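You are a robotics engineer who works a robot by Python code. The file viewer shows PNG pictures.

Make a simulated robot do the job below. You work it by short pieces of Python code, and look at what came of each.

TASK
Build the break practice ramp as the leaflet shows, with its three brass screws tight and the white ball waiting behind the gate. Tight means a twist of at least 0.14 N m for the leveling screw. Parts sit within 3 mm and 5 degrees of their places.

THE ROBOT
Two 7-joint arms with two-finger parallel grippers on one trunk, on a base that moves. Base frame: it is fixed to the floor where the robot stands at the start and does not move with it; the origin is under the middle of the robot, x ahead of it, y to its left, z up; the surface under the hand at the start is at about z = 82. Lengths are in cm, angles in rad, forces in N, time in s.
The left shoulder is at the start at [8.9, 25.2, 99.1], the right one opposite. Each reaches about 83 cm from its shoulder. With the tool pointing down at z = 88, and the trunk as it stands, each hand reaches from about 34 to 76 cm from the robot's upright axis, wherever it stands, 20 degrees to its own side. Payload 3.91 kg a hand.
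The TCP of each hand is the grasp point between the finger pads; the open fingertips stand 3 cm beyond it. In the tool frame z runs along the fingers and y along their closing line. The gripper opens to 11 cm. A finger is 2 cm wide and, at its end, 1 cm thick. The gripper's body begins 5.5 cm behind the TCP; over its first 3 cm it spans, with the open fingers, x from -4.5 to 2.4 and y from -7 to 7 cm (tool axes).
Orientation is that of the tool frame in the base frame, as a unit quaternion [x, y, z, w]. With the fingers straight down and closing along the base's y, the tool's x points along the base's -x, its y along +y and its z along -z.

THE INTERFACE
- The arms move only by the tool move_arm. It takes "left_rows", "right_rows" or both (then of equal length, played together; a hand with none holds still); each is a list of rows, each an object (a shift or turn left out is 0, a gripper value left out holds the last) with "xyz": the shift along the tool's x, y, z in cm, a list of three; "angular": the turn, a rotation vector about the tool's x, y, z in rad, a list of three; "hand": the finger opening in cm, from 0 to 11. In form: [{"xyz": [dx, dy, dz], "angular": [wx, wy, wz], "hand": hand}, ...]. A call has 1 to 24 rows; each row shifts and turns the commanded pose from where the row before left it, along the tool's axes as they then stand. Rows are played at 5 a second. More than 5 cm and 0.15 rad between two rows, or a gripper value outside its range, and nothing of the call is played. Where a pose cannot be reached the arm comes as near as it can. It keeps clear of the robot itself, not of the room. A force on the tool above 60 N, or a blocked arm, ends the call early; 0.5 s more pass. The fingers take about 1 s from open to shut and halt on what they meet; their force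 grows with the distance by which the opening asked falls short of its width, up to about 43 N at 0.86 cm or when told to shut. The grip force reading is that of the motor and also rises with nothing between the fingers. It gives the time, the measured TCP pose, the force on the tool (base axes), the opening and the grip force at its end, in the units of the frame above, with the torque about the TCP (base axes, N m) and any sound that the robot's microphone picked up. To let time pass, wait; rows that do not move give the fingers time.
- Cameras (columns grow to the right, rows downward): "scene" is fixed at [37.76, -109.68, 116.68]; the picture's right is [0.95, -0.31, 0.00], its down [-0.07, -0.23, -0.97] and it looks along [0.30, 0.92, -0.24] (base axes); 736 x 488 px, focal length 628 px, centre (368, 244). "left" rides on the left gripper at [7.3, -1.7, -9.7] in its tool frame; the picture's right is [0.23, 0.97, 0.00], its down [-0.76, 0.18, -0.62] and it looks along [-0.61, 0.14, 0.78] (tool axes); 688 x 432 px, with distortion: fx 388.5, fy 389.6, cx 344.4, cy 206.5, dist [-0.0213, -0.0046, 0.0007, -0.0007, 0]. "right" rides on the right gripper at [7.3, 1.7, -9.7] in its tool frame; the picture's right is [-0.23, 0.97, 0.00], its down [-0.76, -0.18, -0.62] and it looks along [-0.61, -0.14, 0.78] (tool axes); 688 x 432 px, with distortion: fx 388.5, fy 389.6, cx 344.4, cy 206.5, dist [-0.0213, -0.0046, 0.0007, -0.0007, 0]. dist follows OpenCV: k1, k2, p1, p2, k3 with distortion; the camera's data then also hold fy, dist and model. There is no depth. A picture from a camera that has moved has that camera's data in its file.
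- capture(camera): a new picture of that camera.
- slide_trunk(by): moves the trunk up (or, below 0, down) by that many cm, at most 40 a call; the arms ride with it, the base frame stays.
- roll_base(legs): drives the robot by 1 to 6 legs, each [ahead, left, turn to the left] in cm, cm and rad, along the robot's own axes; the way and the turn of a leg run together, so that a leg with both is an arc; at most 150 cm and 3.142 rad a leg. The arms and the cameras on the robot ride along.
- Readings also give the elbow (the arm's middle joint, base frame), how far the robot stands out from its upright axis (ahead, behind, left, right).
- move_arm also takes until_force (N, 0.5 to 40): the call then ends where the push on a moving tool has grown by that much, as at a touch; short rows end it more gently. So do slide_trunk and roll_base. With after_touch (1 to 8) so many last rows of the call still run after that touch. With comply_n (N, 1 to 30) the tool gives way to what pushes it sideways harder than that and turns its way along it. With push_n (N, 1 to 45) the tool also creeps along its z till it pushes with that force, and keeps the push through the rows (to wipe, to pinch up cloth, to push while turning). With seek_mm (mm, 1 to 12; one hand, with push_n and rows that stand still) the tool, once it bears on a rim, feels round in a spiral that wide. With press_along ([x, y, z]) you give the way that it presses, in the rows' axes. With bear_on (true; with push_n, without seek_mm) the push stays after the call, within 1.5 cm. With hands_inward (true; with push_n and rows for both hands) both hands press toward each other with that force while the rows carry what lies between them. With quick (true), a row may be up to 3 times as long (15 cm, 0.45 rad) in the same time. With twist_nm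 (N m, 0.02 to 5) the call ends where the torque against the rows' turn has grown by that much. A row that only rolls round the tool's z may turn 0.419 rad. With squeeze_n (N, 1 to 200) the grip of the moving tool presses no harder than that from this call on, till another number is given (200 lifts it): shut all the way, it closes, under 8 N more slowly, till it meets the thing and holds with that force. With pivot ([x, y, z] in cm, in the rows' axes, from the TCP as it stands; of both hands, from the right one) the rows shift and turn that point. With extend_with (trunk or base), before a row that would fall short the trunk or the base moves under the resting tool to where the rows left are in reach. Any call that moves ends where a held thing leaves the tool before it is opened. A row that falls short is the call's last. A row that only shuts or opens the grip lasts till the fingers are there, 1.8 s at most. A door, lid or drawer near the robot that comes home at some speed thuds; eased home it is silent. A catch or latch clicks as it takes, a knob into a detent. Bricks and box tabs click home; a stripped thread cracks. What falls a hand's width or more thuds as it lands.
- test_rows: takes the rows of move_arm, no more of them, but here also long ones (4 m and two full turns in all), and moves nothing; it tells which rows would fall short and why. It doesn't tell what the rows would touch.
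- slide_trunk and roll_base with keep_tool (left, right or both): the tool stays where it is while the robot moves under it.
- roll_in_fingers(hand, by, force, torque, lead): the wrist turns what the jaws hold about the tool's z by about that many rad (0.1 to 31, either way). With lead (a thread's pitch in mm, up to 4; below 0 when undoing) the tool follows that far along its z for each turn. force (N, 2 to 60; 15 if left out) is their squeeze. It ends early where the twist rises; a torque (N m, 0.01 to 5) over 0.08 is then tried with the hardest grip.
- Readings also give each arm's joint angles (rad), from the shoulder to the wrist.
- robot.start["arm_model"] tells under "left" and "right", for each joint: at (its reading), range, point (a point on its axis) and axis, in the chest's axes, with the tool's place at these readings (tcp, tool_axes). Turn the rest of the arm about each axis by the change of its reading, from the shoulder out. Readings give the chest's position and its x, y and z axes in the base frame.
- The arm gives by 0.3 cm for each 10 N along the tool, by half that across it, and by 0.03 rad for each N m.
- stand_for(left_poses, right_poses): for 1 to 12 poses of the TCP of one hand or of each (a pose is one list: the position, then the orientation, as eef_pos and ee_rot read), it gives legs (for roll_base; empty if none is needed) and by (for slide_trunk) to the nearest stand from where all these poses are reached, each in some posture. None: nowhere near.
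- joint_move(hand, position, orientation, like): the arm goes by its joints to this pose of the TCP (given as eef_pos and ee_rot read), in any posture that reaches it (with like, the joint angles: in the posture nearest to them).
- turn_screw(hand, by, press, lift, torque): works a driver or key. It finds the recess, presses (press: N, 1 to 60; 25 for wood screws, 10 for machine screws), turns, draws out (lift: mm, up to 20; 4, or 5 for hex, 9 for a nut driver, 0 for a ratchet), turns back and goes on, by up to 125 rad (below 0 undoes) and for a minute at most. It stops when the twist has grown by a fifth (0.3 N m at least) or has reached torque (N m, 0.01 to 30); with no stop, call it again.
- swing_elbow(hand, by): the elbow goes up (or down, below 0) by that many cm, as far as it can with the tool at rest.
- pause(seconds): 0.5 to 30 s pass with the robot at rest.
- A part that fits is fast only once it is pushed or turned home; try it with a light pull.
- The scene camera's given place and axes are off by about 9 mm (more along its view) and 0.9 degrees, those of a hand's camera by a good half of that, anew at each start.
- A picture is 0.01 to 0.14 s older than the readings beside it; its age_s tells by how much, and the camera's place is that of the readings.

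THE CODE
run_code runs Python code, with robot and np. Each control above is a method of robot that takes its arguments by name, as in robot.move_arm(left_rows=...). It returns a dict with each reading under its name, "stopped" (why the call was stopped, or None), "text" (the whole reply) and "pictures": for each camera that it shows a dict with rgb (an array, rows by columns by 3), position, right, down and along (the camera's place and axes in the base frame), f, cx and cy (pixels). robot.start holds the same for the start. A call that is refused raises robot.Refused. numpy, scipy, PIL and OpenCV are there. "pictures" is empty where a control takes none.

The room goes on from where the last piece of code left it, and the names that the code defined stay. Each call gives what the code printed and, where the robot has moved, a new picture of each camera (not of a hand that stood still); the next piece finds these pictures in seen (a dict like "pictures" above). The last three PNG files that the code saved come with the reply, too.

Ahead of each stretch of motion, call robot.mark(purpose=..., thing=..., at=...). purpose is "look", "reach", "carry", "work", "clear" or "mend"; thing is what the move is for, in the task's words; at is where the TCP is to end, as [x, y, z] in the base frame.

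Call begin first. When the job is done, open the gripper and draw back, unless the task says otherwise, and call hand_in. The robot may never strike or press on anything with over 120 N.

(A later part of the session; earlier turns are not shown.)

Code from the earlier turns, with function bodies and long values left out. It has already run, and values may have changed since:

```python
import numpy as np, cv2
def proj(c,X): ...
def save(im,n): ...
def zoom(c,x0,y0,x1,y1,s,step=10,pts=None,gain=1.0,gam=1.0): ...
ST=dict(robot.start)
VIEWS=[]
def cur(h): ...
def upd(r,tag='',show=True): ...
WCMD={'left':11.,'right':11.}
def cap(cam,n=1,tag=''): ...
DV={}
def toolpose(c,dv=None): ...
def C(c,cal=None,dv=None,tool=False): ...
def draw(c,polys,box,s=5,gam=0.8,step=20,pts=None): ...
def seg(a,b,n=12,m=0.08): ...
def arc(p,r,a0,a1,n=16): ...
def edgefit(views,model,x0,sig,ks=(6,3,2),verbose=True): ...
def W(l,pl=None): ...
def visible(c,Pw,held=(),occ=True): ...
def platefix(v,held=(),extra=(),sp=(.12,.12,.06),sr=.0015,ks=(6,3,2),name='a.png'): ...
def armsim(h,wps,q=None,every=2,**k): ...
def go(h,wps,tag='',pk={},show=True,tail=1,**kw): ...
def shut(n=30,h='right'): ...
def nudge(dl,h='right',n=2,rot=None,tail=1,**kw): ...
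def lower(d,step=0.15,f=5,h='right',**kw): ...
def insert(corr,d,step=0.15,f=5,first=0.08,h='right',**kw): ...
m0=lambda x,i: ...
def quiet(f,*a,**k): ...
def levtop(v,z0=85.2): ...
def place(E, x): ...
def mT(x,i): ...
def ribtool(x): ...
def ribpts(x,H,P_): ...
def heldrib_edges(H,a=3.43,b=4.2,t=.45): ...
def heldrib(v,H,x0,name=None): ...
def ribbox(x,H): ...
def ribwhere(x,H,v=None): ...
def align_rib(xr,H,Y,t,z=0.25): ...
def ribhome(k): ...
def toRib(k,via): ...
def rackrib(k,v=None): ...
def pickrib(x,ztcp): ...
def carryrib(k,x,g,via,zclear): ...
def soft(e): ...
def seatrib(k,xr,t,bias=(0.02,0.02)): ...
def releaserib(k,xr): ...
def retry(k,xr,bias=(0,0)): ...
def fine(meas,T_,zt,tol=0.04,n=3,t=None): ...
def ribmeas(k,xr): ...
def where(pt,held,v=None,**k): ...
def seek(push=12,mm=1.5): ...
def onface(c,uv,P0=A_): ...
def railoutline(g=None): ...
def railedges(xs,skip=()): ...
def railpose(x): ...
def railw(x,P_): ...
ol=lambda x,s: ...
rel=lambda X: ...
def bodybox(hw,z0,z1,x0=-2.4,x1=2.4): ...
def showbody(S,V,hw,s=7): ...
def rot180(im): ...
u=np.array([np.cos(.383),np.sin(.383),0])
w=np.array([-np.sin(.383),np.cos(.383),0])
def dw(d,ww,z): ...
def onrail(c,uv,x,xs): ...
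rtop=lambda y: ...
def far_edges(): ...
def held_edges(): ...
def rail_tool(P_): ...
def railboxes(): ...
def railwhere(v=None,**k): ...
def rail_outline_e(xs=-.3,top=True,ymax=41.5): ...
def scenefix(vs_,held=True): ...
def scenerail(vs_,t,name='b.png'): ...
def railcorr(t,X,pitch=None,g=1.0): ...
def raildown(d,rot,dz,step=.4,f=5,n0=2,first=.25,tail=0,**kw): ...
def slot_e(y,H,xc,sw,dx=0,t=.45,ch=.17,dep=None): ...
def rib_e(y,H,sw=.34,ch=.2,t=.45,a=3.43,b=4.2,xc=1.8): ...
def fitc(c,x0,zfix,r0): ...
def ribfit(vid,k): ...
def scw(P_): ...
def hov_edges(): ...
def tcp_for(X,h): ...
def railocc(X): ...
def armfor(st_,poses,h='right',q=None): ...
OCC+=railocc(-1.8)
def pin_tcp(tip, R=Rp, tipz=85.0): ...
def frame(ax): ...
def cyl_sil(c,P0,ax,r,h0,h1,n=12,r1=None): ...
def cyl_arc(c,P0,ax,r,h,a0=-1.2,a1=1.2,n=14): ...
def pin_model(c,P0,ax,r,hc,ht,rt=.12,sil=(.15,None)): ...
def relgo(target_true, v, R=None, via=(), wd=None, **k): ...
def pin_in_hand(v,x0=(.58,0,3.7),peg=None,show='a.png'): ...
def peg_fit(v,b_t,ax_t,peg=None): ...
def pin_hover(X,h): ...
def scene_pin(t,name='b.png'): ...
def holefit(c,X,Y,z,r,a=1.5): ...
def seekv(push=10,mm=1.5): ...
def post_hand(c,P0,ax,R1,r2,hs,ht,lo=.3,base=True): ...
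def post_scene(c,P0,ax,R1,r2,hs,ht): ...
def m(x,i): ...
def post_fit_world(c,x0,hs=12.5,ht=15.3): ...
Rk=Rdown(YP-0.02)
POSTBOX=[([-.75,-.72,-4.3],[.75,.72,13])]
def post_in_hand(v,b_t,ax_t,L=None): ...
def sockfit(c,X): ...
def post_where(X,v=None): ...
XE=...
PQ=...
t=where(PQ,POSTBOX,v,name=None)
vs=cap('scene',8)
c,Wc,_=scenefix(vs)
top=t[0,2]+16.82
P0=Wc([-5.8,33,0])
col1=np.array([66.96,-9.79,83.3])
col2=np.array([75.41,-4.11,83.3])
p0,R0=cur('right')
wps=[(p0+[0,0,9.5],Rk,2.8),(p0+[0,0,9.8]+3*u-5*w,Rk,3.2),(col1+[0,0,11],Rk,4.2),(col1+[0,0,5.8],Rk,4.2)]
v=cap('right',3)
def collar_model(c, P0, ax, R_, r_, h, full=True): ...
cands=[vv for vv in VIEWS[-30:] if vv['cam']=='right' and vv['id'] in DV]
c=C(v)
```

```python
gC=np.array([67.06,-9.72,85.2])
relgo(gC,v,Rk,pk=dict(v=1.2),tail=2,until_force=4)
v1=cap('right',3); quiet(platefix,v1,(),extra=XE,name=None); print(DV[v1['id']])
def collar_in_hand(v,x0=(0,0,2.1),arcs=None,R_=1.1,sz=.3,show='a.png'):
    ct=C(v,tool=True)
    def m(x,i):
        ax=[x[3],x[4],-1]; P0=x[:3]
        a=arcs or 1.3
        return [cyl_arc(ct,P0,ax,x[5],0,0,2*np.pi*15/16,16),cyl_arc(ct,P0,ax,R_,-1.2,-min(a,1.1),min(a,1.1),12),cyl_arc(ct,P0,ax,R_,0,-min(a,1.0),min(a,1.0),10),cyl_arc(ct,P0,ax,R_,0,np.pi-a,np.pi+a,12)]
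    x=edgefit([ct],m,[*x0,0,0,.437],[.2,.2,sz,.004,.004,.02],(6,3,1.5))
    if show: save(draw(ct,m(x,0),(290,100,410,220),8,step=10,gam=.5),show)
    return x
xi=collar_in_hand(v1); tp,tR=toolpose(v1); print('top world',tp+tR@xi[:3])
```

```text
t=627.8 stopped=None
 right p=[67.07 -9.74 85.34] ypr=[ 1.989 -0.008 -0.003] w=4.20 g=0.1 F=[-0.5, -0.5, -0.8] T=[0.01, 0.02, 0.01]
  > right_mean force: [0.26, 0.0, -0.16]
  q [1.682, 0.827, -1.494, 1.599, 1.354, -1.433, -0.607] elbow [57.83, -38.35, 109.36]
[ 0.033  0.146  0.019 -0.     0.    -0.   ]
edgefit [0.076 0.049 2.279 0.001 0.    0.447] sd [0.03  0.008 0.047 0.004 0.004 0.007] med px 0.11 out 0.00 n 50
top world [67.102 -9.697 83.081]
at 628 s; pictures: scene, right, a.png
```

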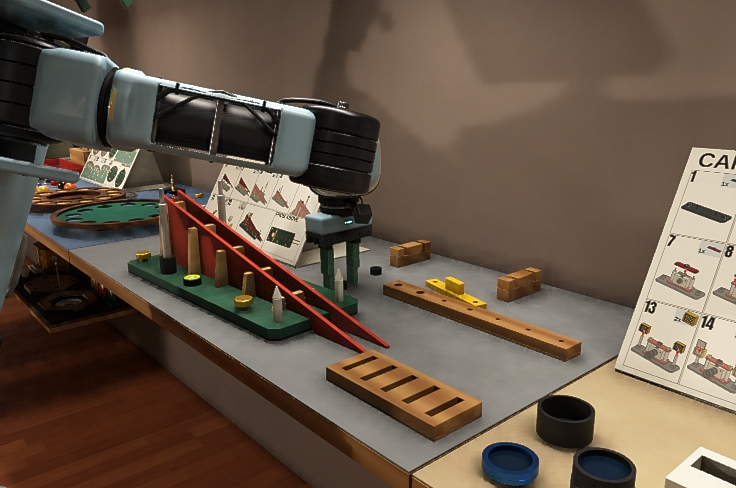

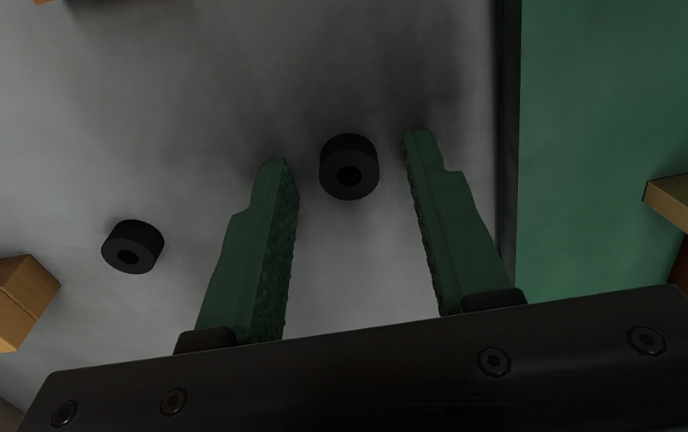

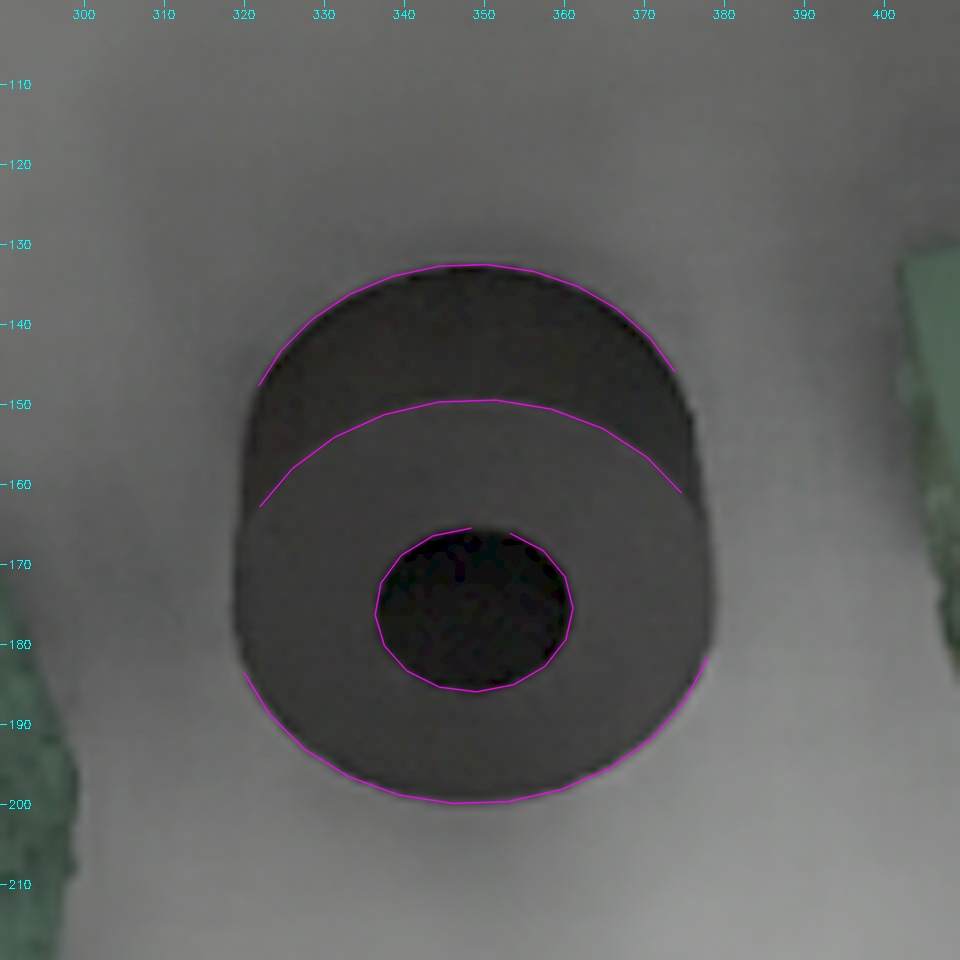

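```python
upd(robot.move_arm(right_rows=[{'xyz':[0,0,0.25],'hand':3.3},{'hand':0}],squeeze_n=22)); WCMD['right']=0
vg=cap('right',3); xi=collar_in_hand(vg,(0.08,0,2.03),arcs=1.0,show='c.png')
if 2.0<ST['right_gripper_width']<2.3:
    PT=15.36
    robot.mark(purpose='carry',thing='first black collar',at=[float(a) for a in W([-5.8,33,12.56+1.2+xi[2]])])
    p0,R0=cur('right'); hv=W([-5.8,33,PT+2.0+1.2+xi[2]])
    wps=[(p0+[0,0,9],R0,None),(W([6,19,22]),Rk,None),(hv+[0,0,1.2]+W([0,-2,0])-W([0,0,0]),Rk,None),(hv,Rk,None)]
    go('right',wps,pk=dict(v=3.6,rnd=3),tail=2)
    v=cap('right',4); vs=cap('scene',8)
    save(zoom(v,290,60,410,220,8,step=10,gam=.55),'a.png'); save(zoom(vs,135,140,195,220,12,step=10,gam=.6),'b.png')
```

```text
t=629.1 stopped=None
 right p=[66.88 -9.47 85.21] ypr=[ 1.989 -0.008 -0.003] w=1.97 g=20.4 F=[-0.1, -0.2, 0.2] T=[-0.02, 0.01, 0.02]
edgefit [ 0.106 -0.004  2.002  0.001 -0.     0.445] sd [0.03  0.009 0.047 0.004 0.004 0.007] med px 0.07 out 0.00 n 49
at 629 s; pictures: scene, right, c.png
```

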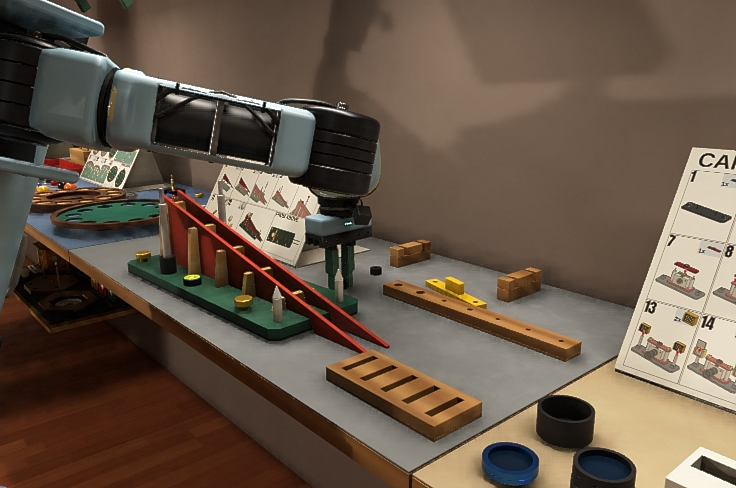

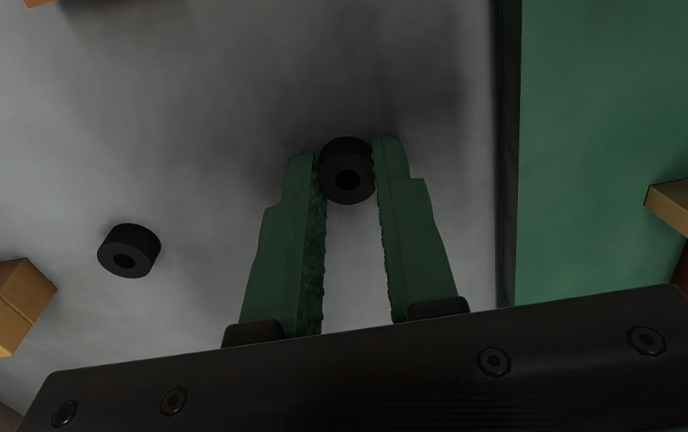

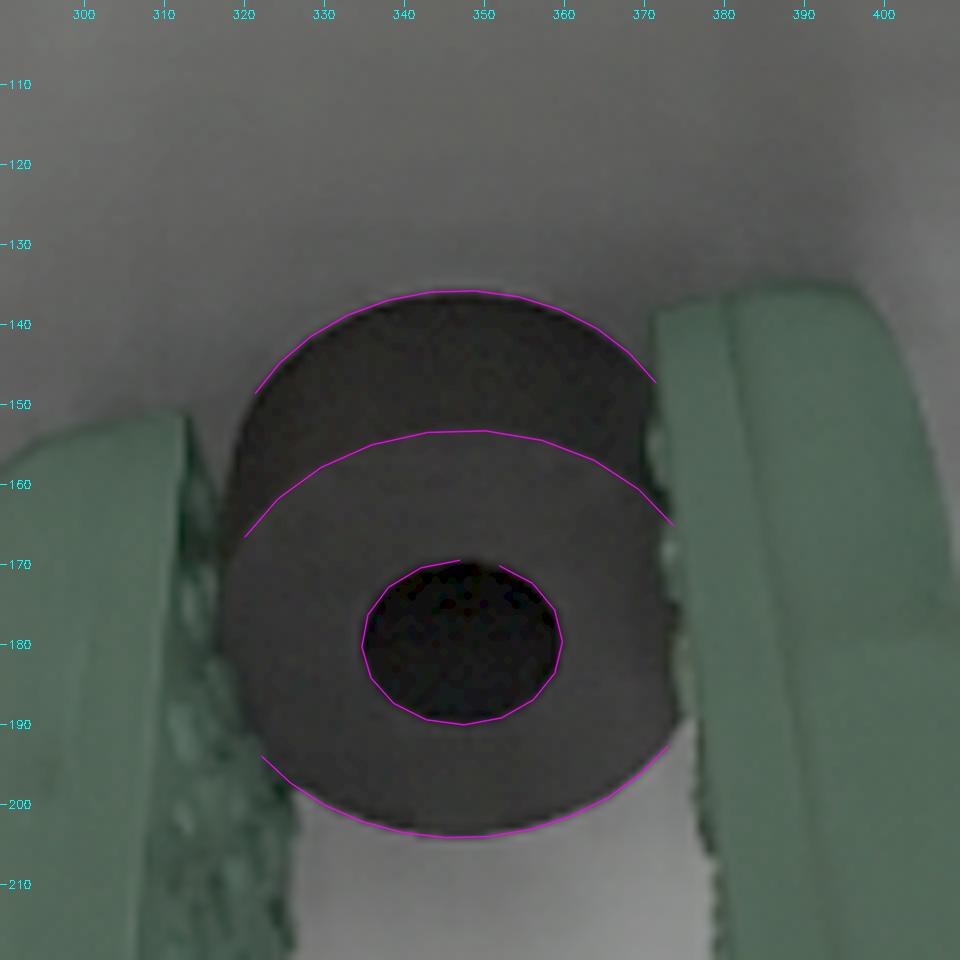

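```python
PT=15.36
robot.mark(purpose='carry',thing='first black collar',at=[float(a) for a in W([-5.8,33,12.56+1.2+xi[2]])])
p0,R0=cur('right'); hv=W([-5.8,33,PT+2.1+1.2+xi[2]])
wps=[(p0+[0,0,9],R0,None),(W([6,19,21]),Rk,None),(W([-5.3,31.5,22.5]),Rk,None),(hv,Rk,None)]
go('right',wps,pk=dict(v=3.6,rnd=3),tail=2)
v=cap('right',4); vs=cap('scene',8)
save(zoom(v,290,40,410,220,7,step=10,gam=.55),'a.png'); save(zoom(vs,135,140,195,220,12,step=10,gam=.6),'b.png')
```

```text
t=632.6 stopped=None
 right p=[ 39.02   3.44 104.53] ypr=[ 1.988 -0.     0.   ] w=1.96 g=20.1 F=[0.2, -0.2, 0.6] T=[-0.02, 0.03, -0.02]
  > right_mean force: [-0.14, 0.15, -0.03]
  q [2.025, 0.307, -1.389, 1.991, 1.684, -1.731, 0.311] elbow [57.15, -21.24, 118.47]
at 633 s; pictures: scene, right, a.png, b.png
```

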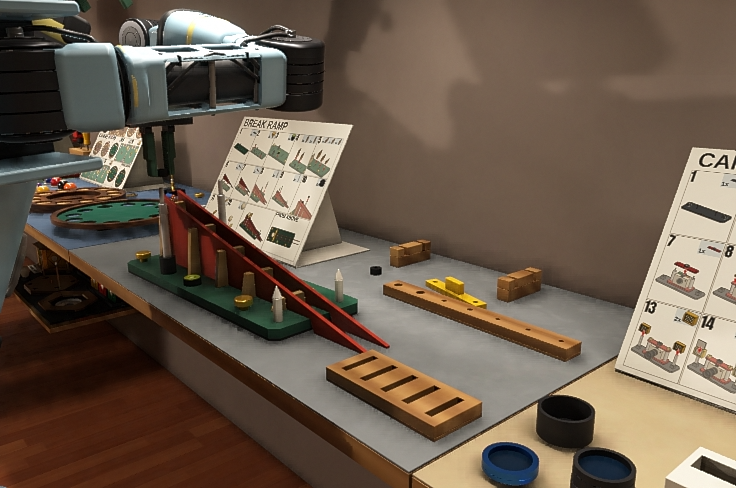

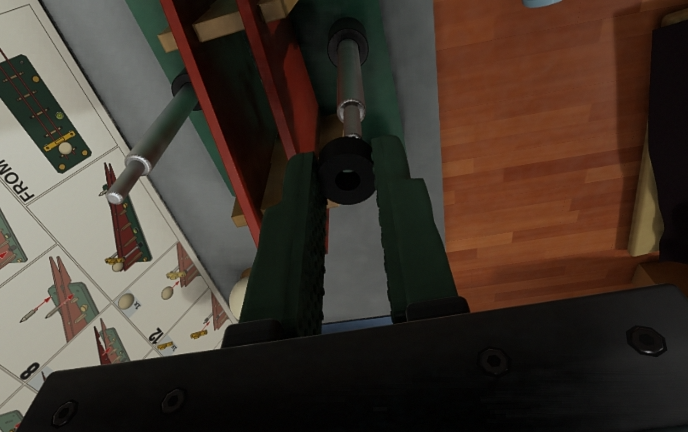

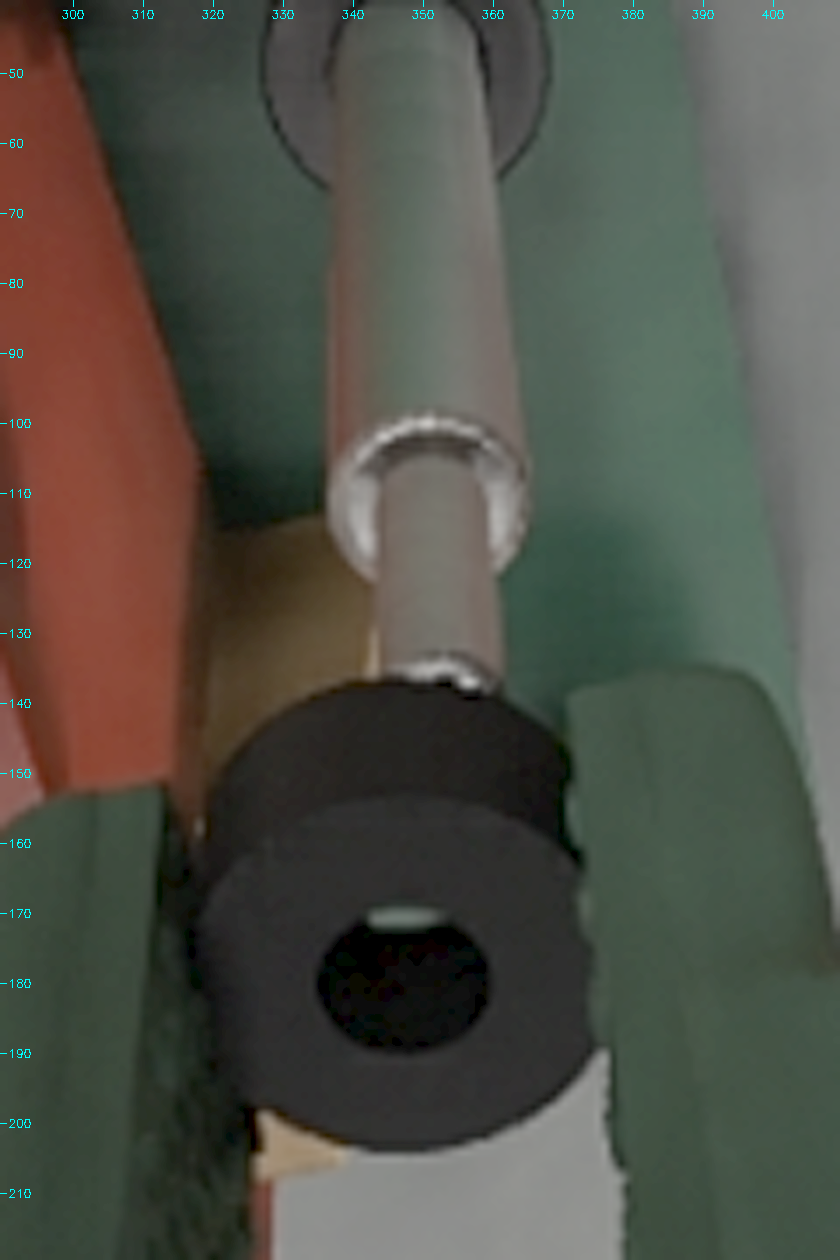

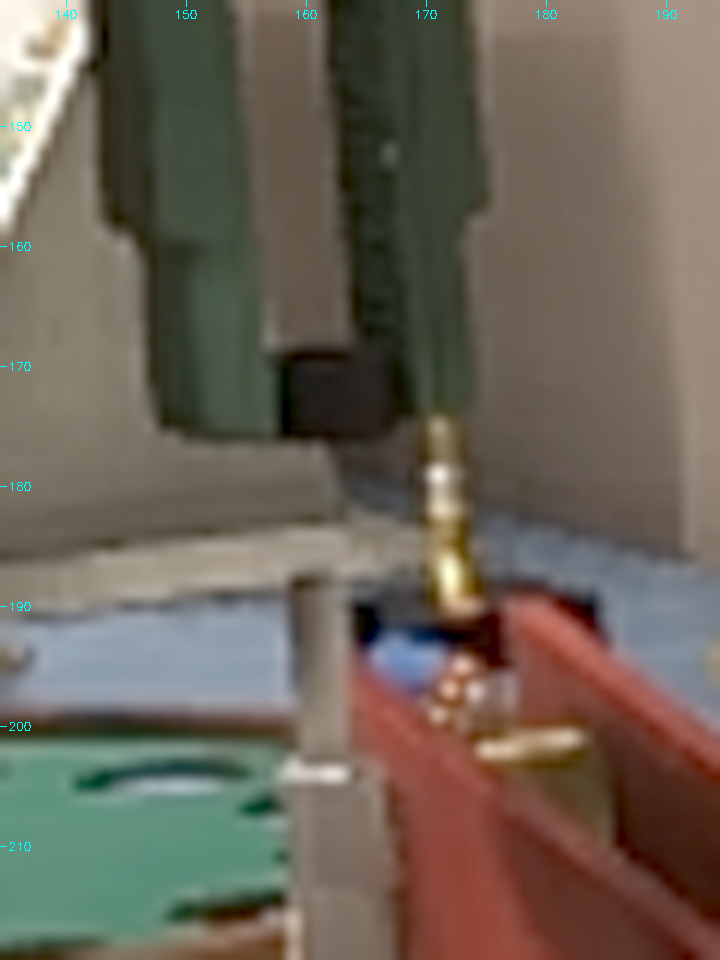

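```python
COLBOX=[([-1.1,-1.1,1.8],[1.35,1.1,3.4])]
XE0=list(XE)
def collar_where(X,v=None,xi_=None,show=True):
    global XE
    v=v or cap('right',3); c=C(v); xi_=xi if xi_ is None else xi_
    P_=np.array([xi_[:3]+[0,0,1.2],xi_[:3]])
    t=where(P_,COLBOX,v,name=None); c=C(v)
    Es=[]
    def m(x,i):
        P0=W([x[0],x[1],0]); return cyl_sil(c,P0,[0,0,1],.69,4,12.2,16)+cyl_sil(c,P0,[0,0,1],.39,13.3,15.1,8)+[cyl_arc(c,P0,[0,0,1],.69,12.47,-1.2,1.2,10)]
    E0=m([X,33],0); ok=[visible(c,e,COLBOX,occ=False) for e in E0]
    mm=lambda x,i:[e[o] for e,o in zip(m(x,i),ok) if o.sum()>1]
    x=edgefit([c],mm,[X,33],[.05,.03],(3,2,1.5)); tp,tR=toolpose(v)
    if show: save(draw(c,mm(x,0)+[cyl_arc(c,W([*x,0]),[0,0,1],.39,PT-.08,-1.2,1.2,10),tp+arc(P_[1],.44,0,6.28,20)@tR.T],(300,30,400,210),7,step=10,gam=.55),'a.png')
    e=x-t[0,:2]; print('error',e,'gap',t[0,2]-PT); return e,t
e,t=collar_where(-5.8,v)
c,Wc,_=scenefix(vs); P0=Wc([-5.8,33,0]); Pc=Wc(t[0])
save(draw(c,[cyl_arc(c,P0,[0,0,1],.69,12.56,-1.5,1.5),cyl_arc(c,P0,[0,0,1],.39,PT,0,6.28),cyl_arc(c,Pc,[0,0,1],1.1,0,-1.5,1.5),cyl_arc(c,Pc,[0,0,1],1.1,1.2,0,6.28,24)],(145,160,180,210),20,step=10,gam=.6),'b.png')
```

```text
local [[-5.587 32.624 17.277]
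 [-5.586 32.625 18.477]] dv [ 0.149 -0.003 -0.05 ] ypr [ 1.548 -0.     0.001]
edgefit [-5.771 33.039] sd [0.007 0.017] med px 0.48 out 0.08 n 48
error [-0.184  0.415] gap 1.9174199386222135
edgefit [-0.111 -0.191  0.18   0.001 -0.002  0.004] sd [0.013 0.078 0.023 0.001 0.001 0.001] med px 0.33 out 0.11 n 584
at 633 s; pictures: a.png, b.png
```

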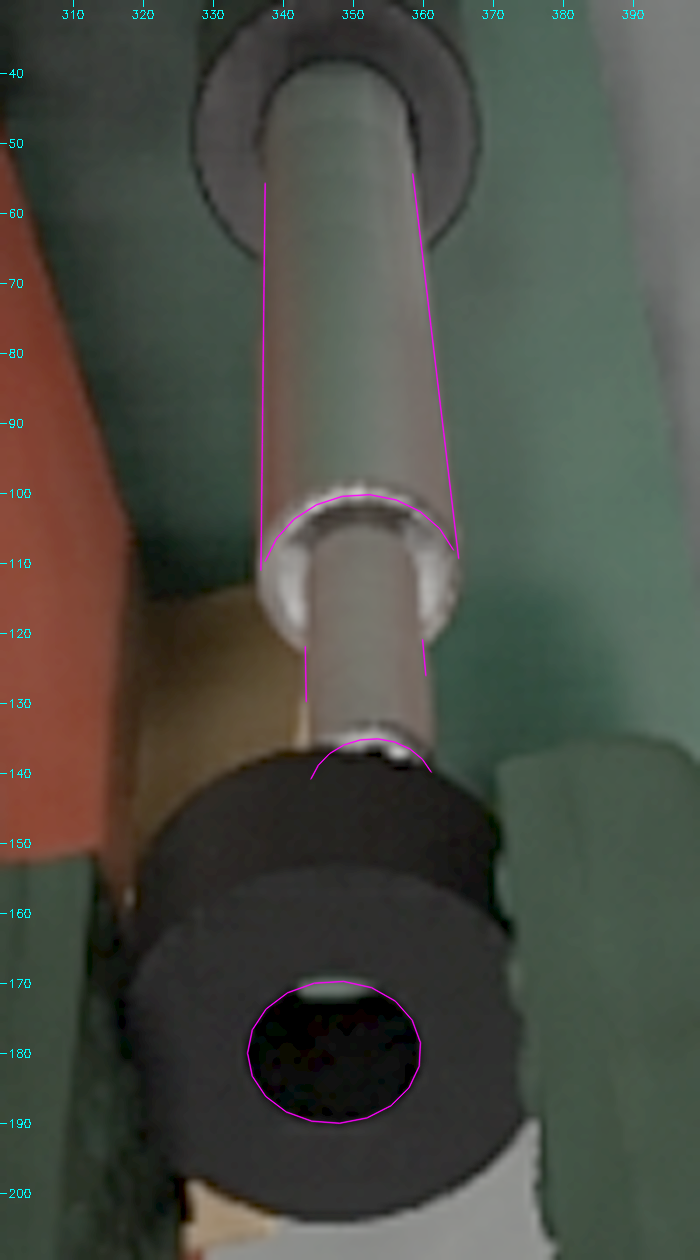

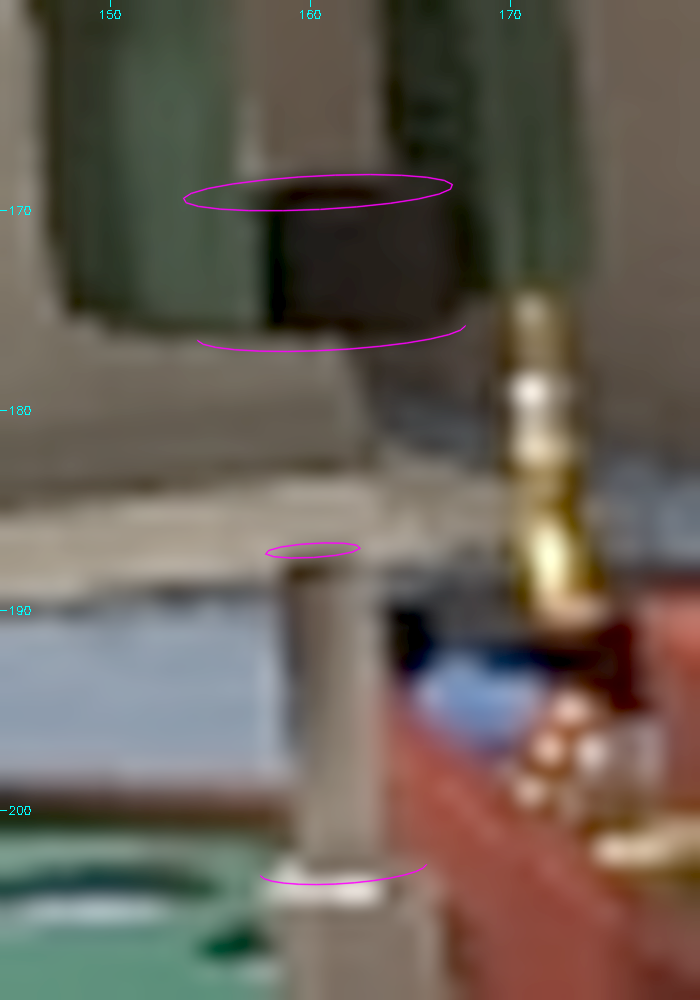

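```python
PT=15.24
nudge([-0.17,0.33,-1.68],n=3,tail=2)
e,t=collar_where(-5.8)
```

```text
t=633.7 stopped=None
 right p=[ 38.77   3.56 102.98] ypr=[ 1.988 -0.     0.   ] w=1.96 g=20.2 F=[-0.5, 0.4, 0.6] T=[-0.02, -0.02, -0.01]
  > right_mean force: [-0.09, 0.32, 0.04]
local [[-5.8   32.909 15.708]
 [-5.799 32.91  16.908]] dv [ 0.085  0.045 -0.07 ] ypr [ 1.549 -0.     0.001]
edgefit [-5.765 33.014] sd [0.008 0.017] med px 0.45 out 0.14 n 42
error [0.035 0.104] gap 0.46754781126249867
at 634 s; pictures: scene, right, a.png
```

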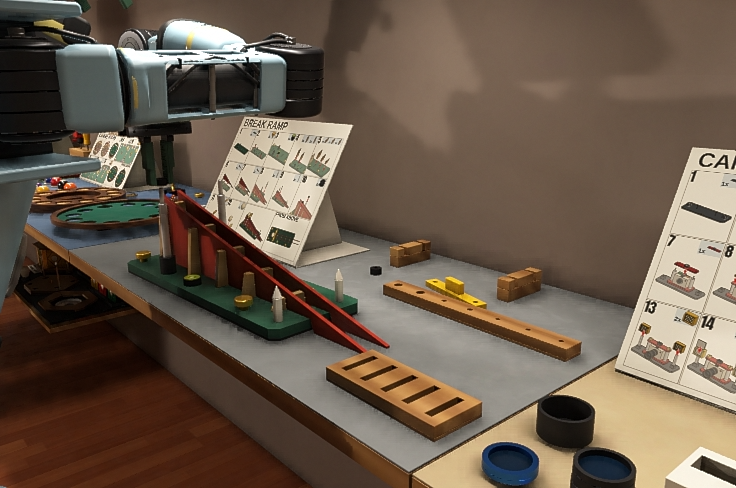

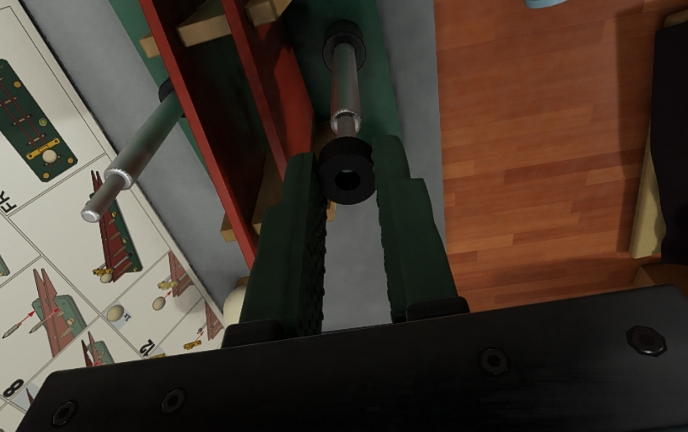

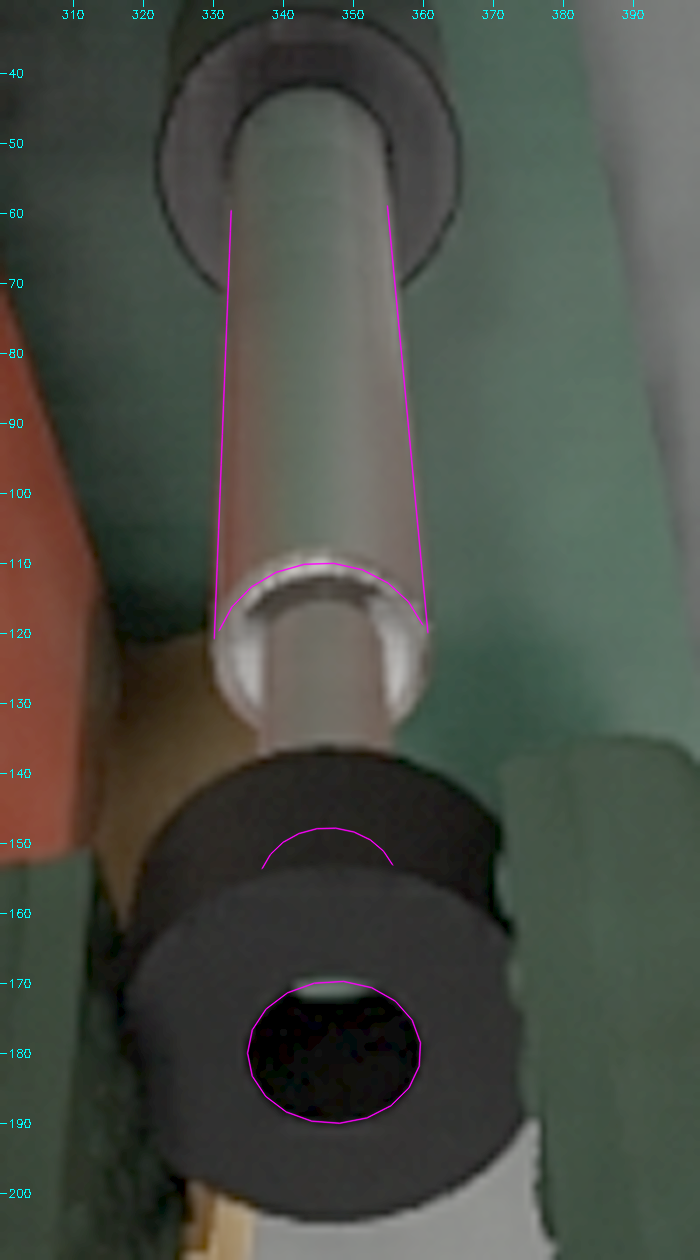

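```python
insert([0.02,0.07],3.5,step=.17,f=4,first=.04)
v=cap('right',3); t=where(np.array([xi[:3]+[0,0,1.2],xi[:3]]),COLBOX,v,name=None)
save(zoom(v,290,60,410,260,6,step=10,gam=.55),'a.png')
```

```text
t=635.3 stopped=stopped in row 5 (right hand): the force on the tool changed by as much as was asked; the commanded pose now lies on the row's line, as far along as the tool got
 right p=[ 38.87   3.72 102.57] ypr=[ 1.988  0.001 -0.002] w=1.96 g=20.3 F=[-0.2, 0.1, 0.1] T=[0.01, -0.02, -0.03]
local [[-5.596 32.953 15.289]
 [-5.595 32.952 16.489]] dv [ 0.15   0.007 -0.079] ypr [1.548 0.001 0.   ]
at 635 s; pictures: scene, right, a.png
```

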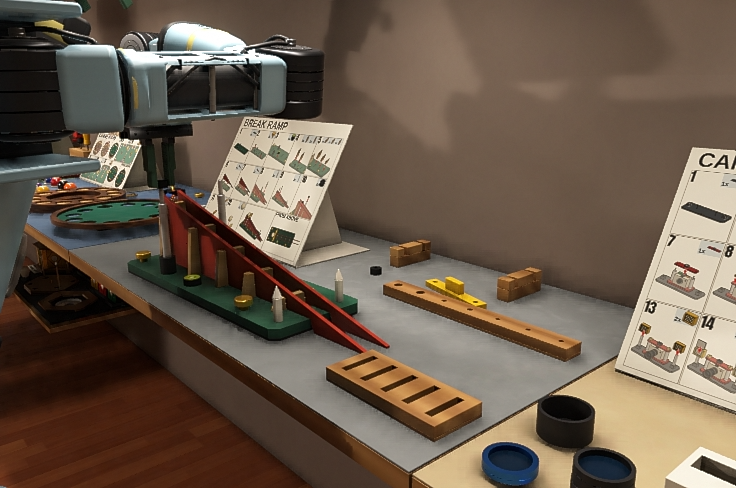

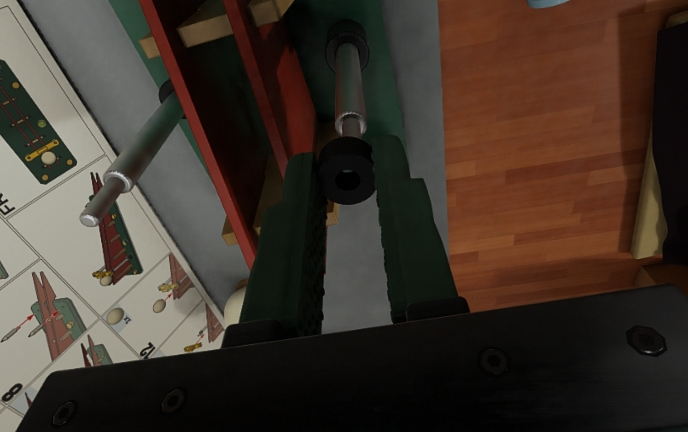

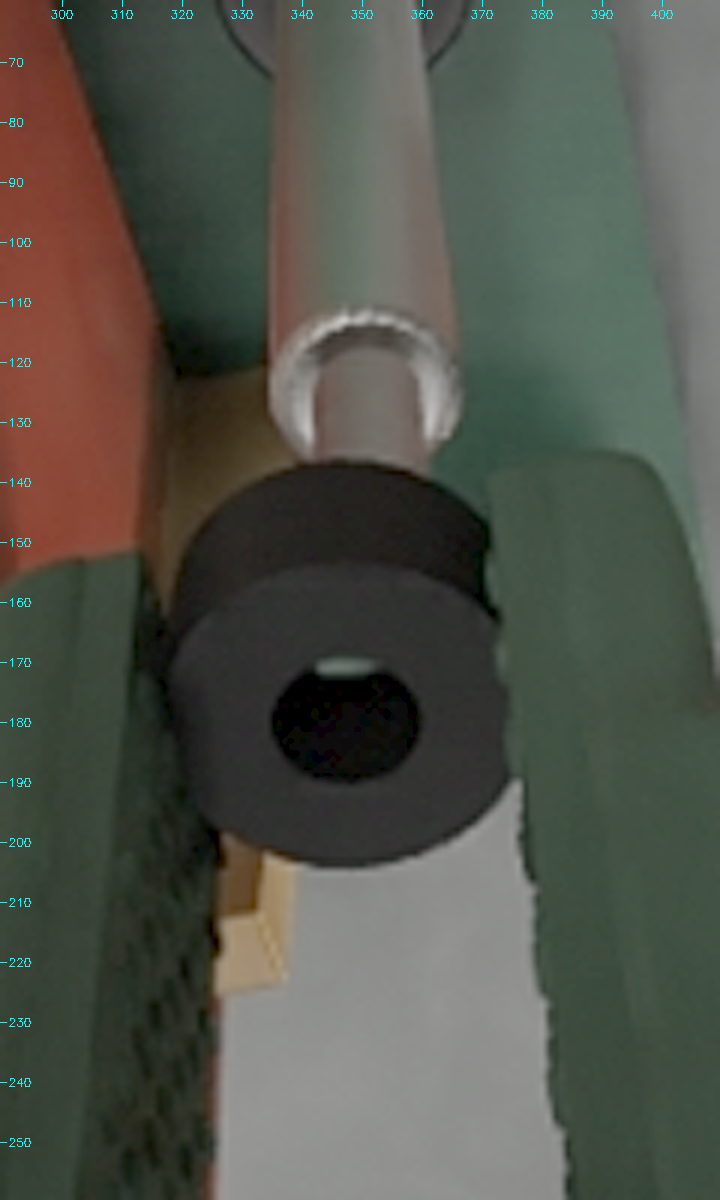

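```python
nudge([-0.14,0.04,0.08],n=1,tail=2)
e,t=collar_where(-5.8)
```

```text
t=635.9 stopped=None
 right p=[ 38.82   3.68 102.67] ypr=[ 1.988 -0.     0.   ] w=1.96 g=20.3 F=[0.4, 0.0, -0.5] T=[-0.01, 0.0, -0.02]
  > right_mean force: [0.25, 0.06, -0.1]
local [[-5.825 33.025 15.396]
 [-5.823 33.026 16.596]] dv [-0.037  0.02  -0.072] ypr [ 1.549 -0.001  0.001]
edgefit [-5.761 32.994] sd [0.007 0.013] med px 0.38 out 0.07 n 40
error [ 0.064 -0.031] gap 0.15616093292396016
at 636 s; pictures: scene, a.png
```

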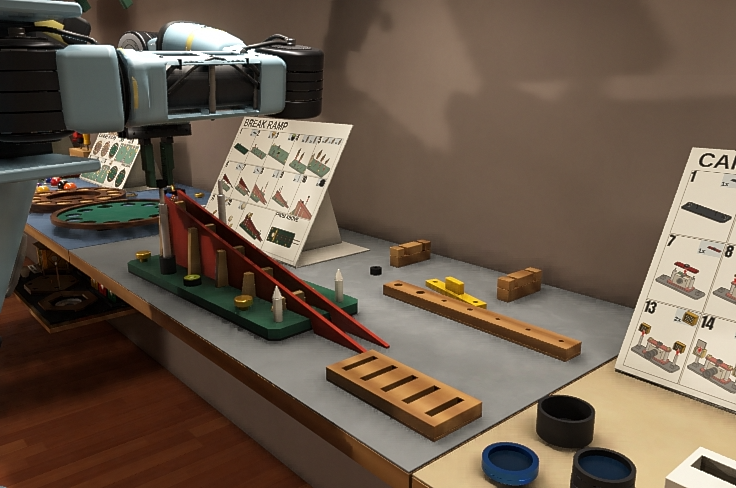

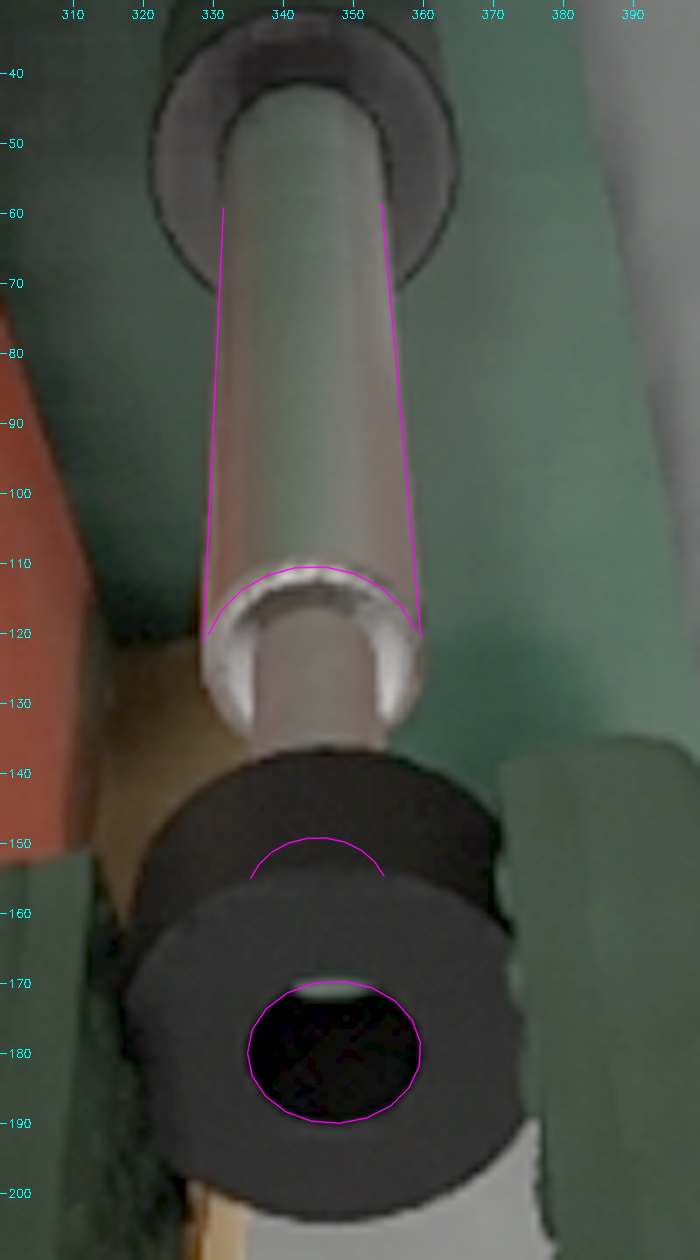

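```python
lower(3.25,step=.16,f=4)
v=cap('right',3); t=where(np.array([xi[:3]+[0,0,1.2],xi[:3]]),COLBOX,v,name=None)
save(zoom(v,290,60,410,260,6,step=10,gam=.55),'a.png')
```

```text
t=640.9 stopped=stopped in row 21 (right hand): the force on the tool changed by as much as was asked; the commanded pose now lies on the row's line, as far along as the tool got
 right p=[38.55  3.73 99.87] ypr=[ 1.988  0.001 -0.002] w=1.96 g=20.6 F=[-0.5, -0.6, -0.7] T=[0.0, -0.03, -0.01]
local [[-5.831 33.111 12.51 ]
 [-5.83  33.11  13.71 ]] dv [ 0.191  0.039 -0.158] ypr [1.548 0.001 0.   ]
at 641 s; pictures: scene, right, a.png
```

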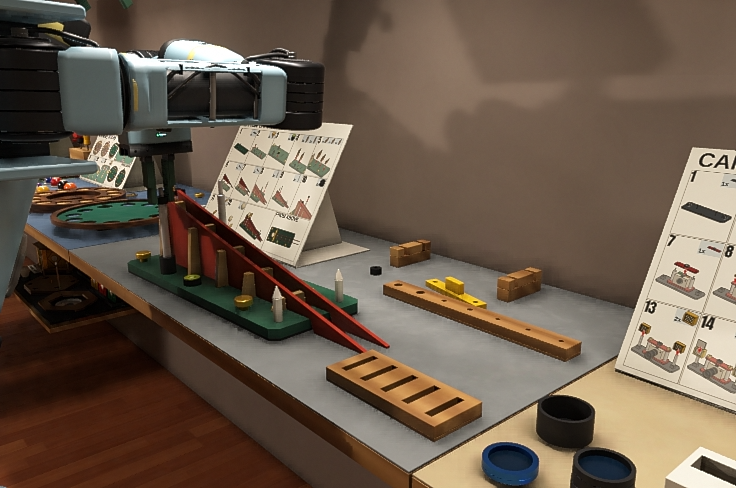

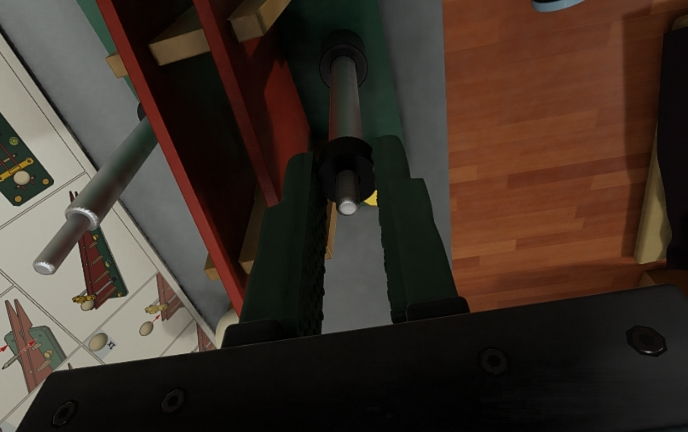

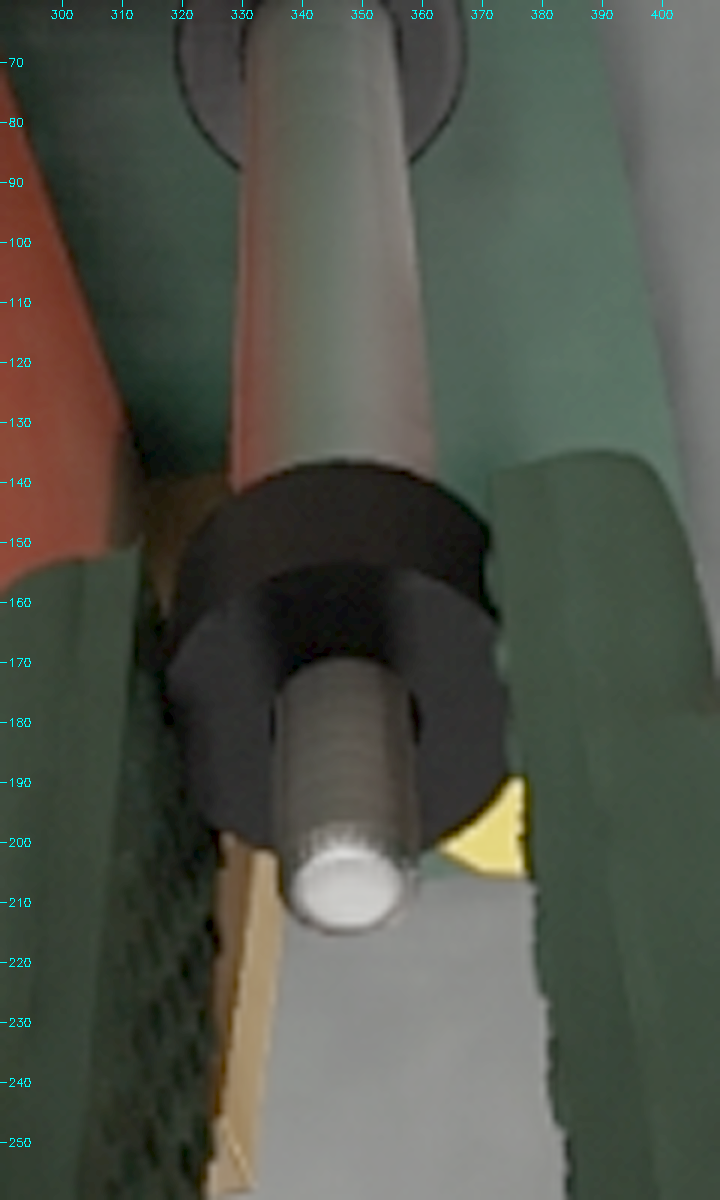

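```python
p0,R0=cur('right')
robot.mark(purpose='clear',thing='first black collar',at=[float(p0[0]),float(p0[1]),104.5])
upd(robot.move_arm(right_rows=[{'hand':4.0}])); WCMD['right']=4.0
col2=np.array([75.53,-3.95,83.08])
robot.mark(purpose='reach',thing='second black collar',at=[75.53,-3.95,85.1])
p0,R0=cur('right')
wps=[(p0+[0,0,5.2],Rk,4.0),(W([5,22,21]),Rk,4.2),(col2+[0,0,11],Rk,4.2),(col2+[0,0,6.0],Rk,4.2)]
go('right',wps,pk=dict(v=3.8,rnd=2.0),tail=1)
v=cap('right',3); c=C(v)
xi=collar_in_hand(v,(col2-toolpose(v)[0])@toolpose(v)[1],show=None); tp,tR=toolpose(v); cw=tp+tR@xi[:3]; print('top (reading frame)',cw)
```

```text
t=641.4 stopped=None
 right p=[38.55  3.73 99.87] ypr=[ 1.988  0.001 -0.002] w=3.97 g=0.0 F=[0.3, 0.9, -0.7] T=[0.01, 0.01, -0.01]
  > right_mean force: [-0.05, -0.12, 0.52]
t=644.9 stopped=None
 right p=[75.38 -3.88 89.07] ypr=[ 1.991 -0.002 -0.001] w=4.14 g=0.0 F=[-0.6, 0.3, -0.7] T=[-0.01, -0.04, 0.02]
  q [1.78, 0.564, -1.457, 1.065, 1.417, -1.491, -0.894] elbow [58.42, -29.61, 110.82]
edgefit [ 0.083 -0.133  5.912  0.     0.     0.445] sd [0.034 0.01  0.071 0.004 0.004 0.008] med px 0.05 out 0.00 n 50
top (reading frame) [75.545 -3.908 83.158]
at 645 s; pictures: scene, right
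```

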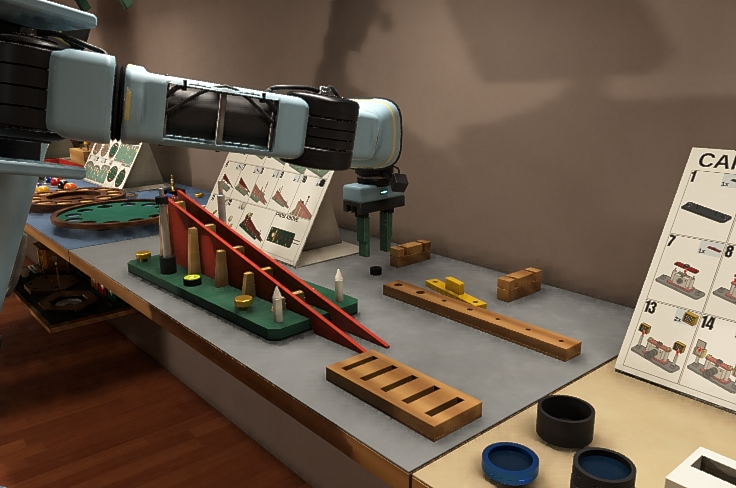

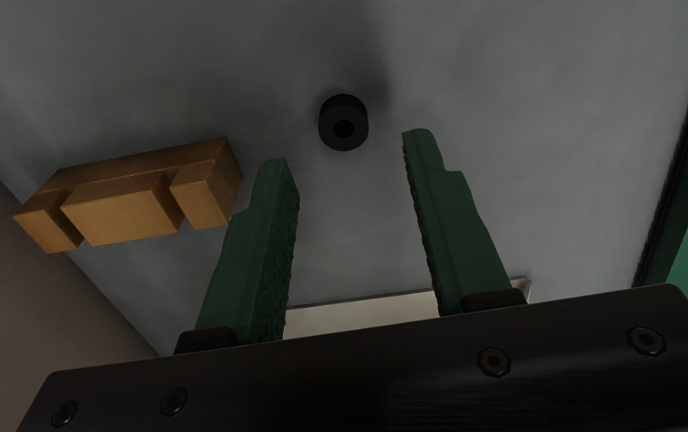

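```python
go('right',[(cw+[0,0,2.05],Rk,3.8)],pk=dict(v=1.2),tail=1,until_force=4)
v1=cap('right',3); xi=collar_in_hand(v1,(0,0,2.05),show=None)
if abs(xi[0])<.35 and abs(xi[1])<.3 and 1.8<xi[2]<2.35:
    shut(22); vg=cap('right',3); xi=collar_in_hand(vg,(xi[0],0,xi[2]),arcs=1.0,show='c.png')
    if 1.85<ST['right_gripper_width']<2.3:
        robot.mark(purpose='carry',thing='second black collar',at=[float(a) for a in W([5.8,33,12.5+1.2+xi[2]])])
        p0,R0=cur('right'); hv=W([5.8,33,PT+0.9+1.2+xi[2]])+xi[0]*w
        wps=[(p0+[0,0,7],R0,None),(W([11,25,20]),Rk,None),(hv+[0,0,2.0],Rk,None),(hv,Rk,None)]
        go('right',wps,pk=dict(v=3.6,rnd=2.5),tail=2)
        e,t=collar_where(5.8)
```

```text
t=646.8 stopped=None
 right p=[75.73 -4.15 85.05] ypr=[1.988 0.005 0.01 ] w=3.79 g=0.2 F=[0.3, -0.4, 0.4] T=[0.0, 0.02, 0.0]
  q [1.719, 0.534, -1.454, 0.984, 1.4, -1.429, -0.939] elbow [58.45, -29.08, 108.53]
edgefit [-0.256  0.109  1.967 -0.     0.     0.445] sd [0.032 0.009 0.047 0.004 0.004 0.007] med px 0.09 out 0.00 n 46
t=648.1 stopped=None
 right p=[75.7  -4.13 85.08] ypr=[1.987 0.005 0.003] w=2.07 g=21.0 F=[-0.1, 0.2, -0.1] T=[-0.01, 0.01, -0.02]
  > right_mean force: [0.29, 0.05, 0.17]
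edgefit [-0.217 -0.011  1.968  0.    -0.     0.446] sd [0.033 0.009 0.048 0.004 0.004 0.007] med px 0.10 out 0.00 n 44
t=651.6 stopped=None
 right p=[ 49.55   8.33 103.19] ypr=[1.988 0.005 0.003] w=2.07 g=20.3 F=[0.0, 0.2, 0.1] T=[-0.02, -0.01, 0.0]
  > right_mean force: [0.05, 0.32, -0.21]
  q [1.983, 0.304, -1.386, 1.621, 1.576, -1.752, -0.07] elbow [56.84, -20.88, 116.55]
local [[ 6.044 33.032 15.963]
 [ 6.051 33.025 17.163]] dv [ 0.121  0.111 -0.061] ypr [1.549 0.006 0.006]
edgefit [ 5.872 33.057] sd [0.007 0.015] med px 0.41 out 0.02 n 42
error [-0.172  0.025] gap 0.7228403172830653
at 652 s; pictures: scene, right, c.png, a.png
```

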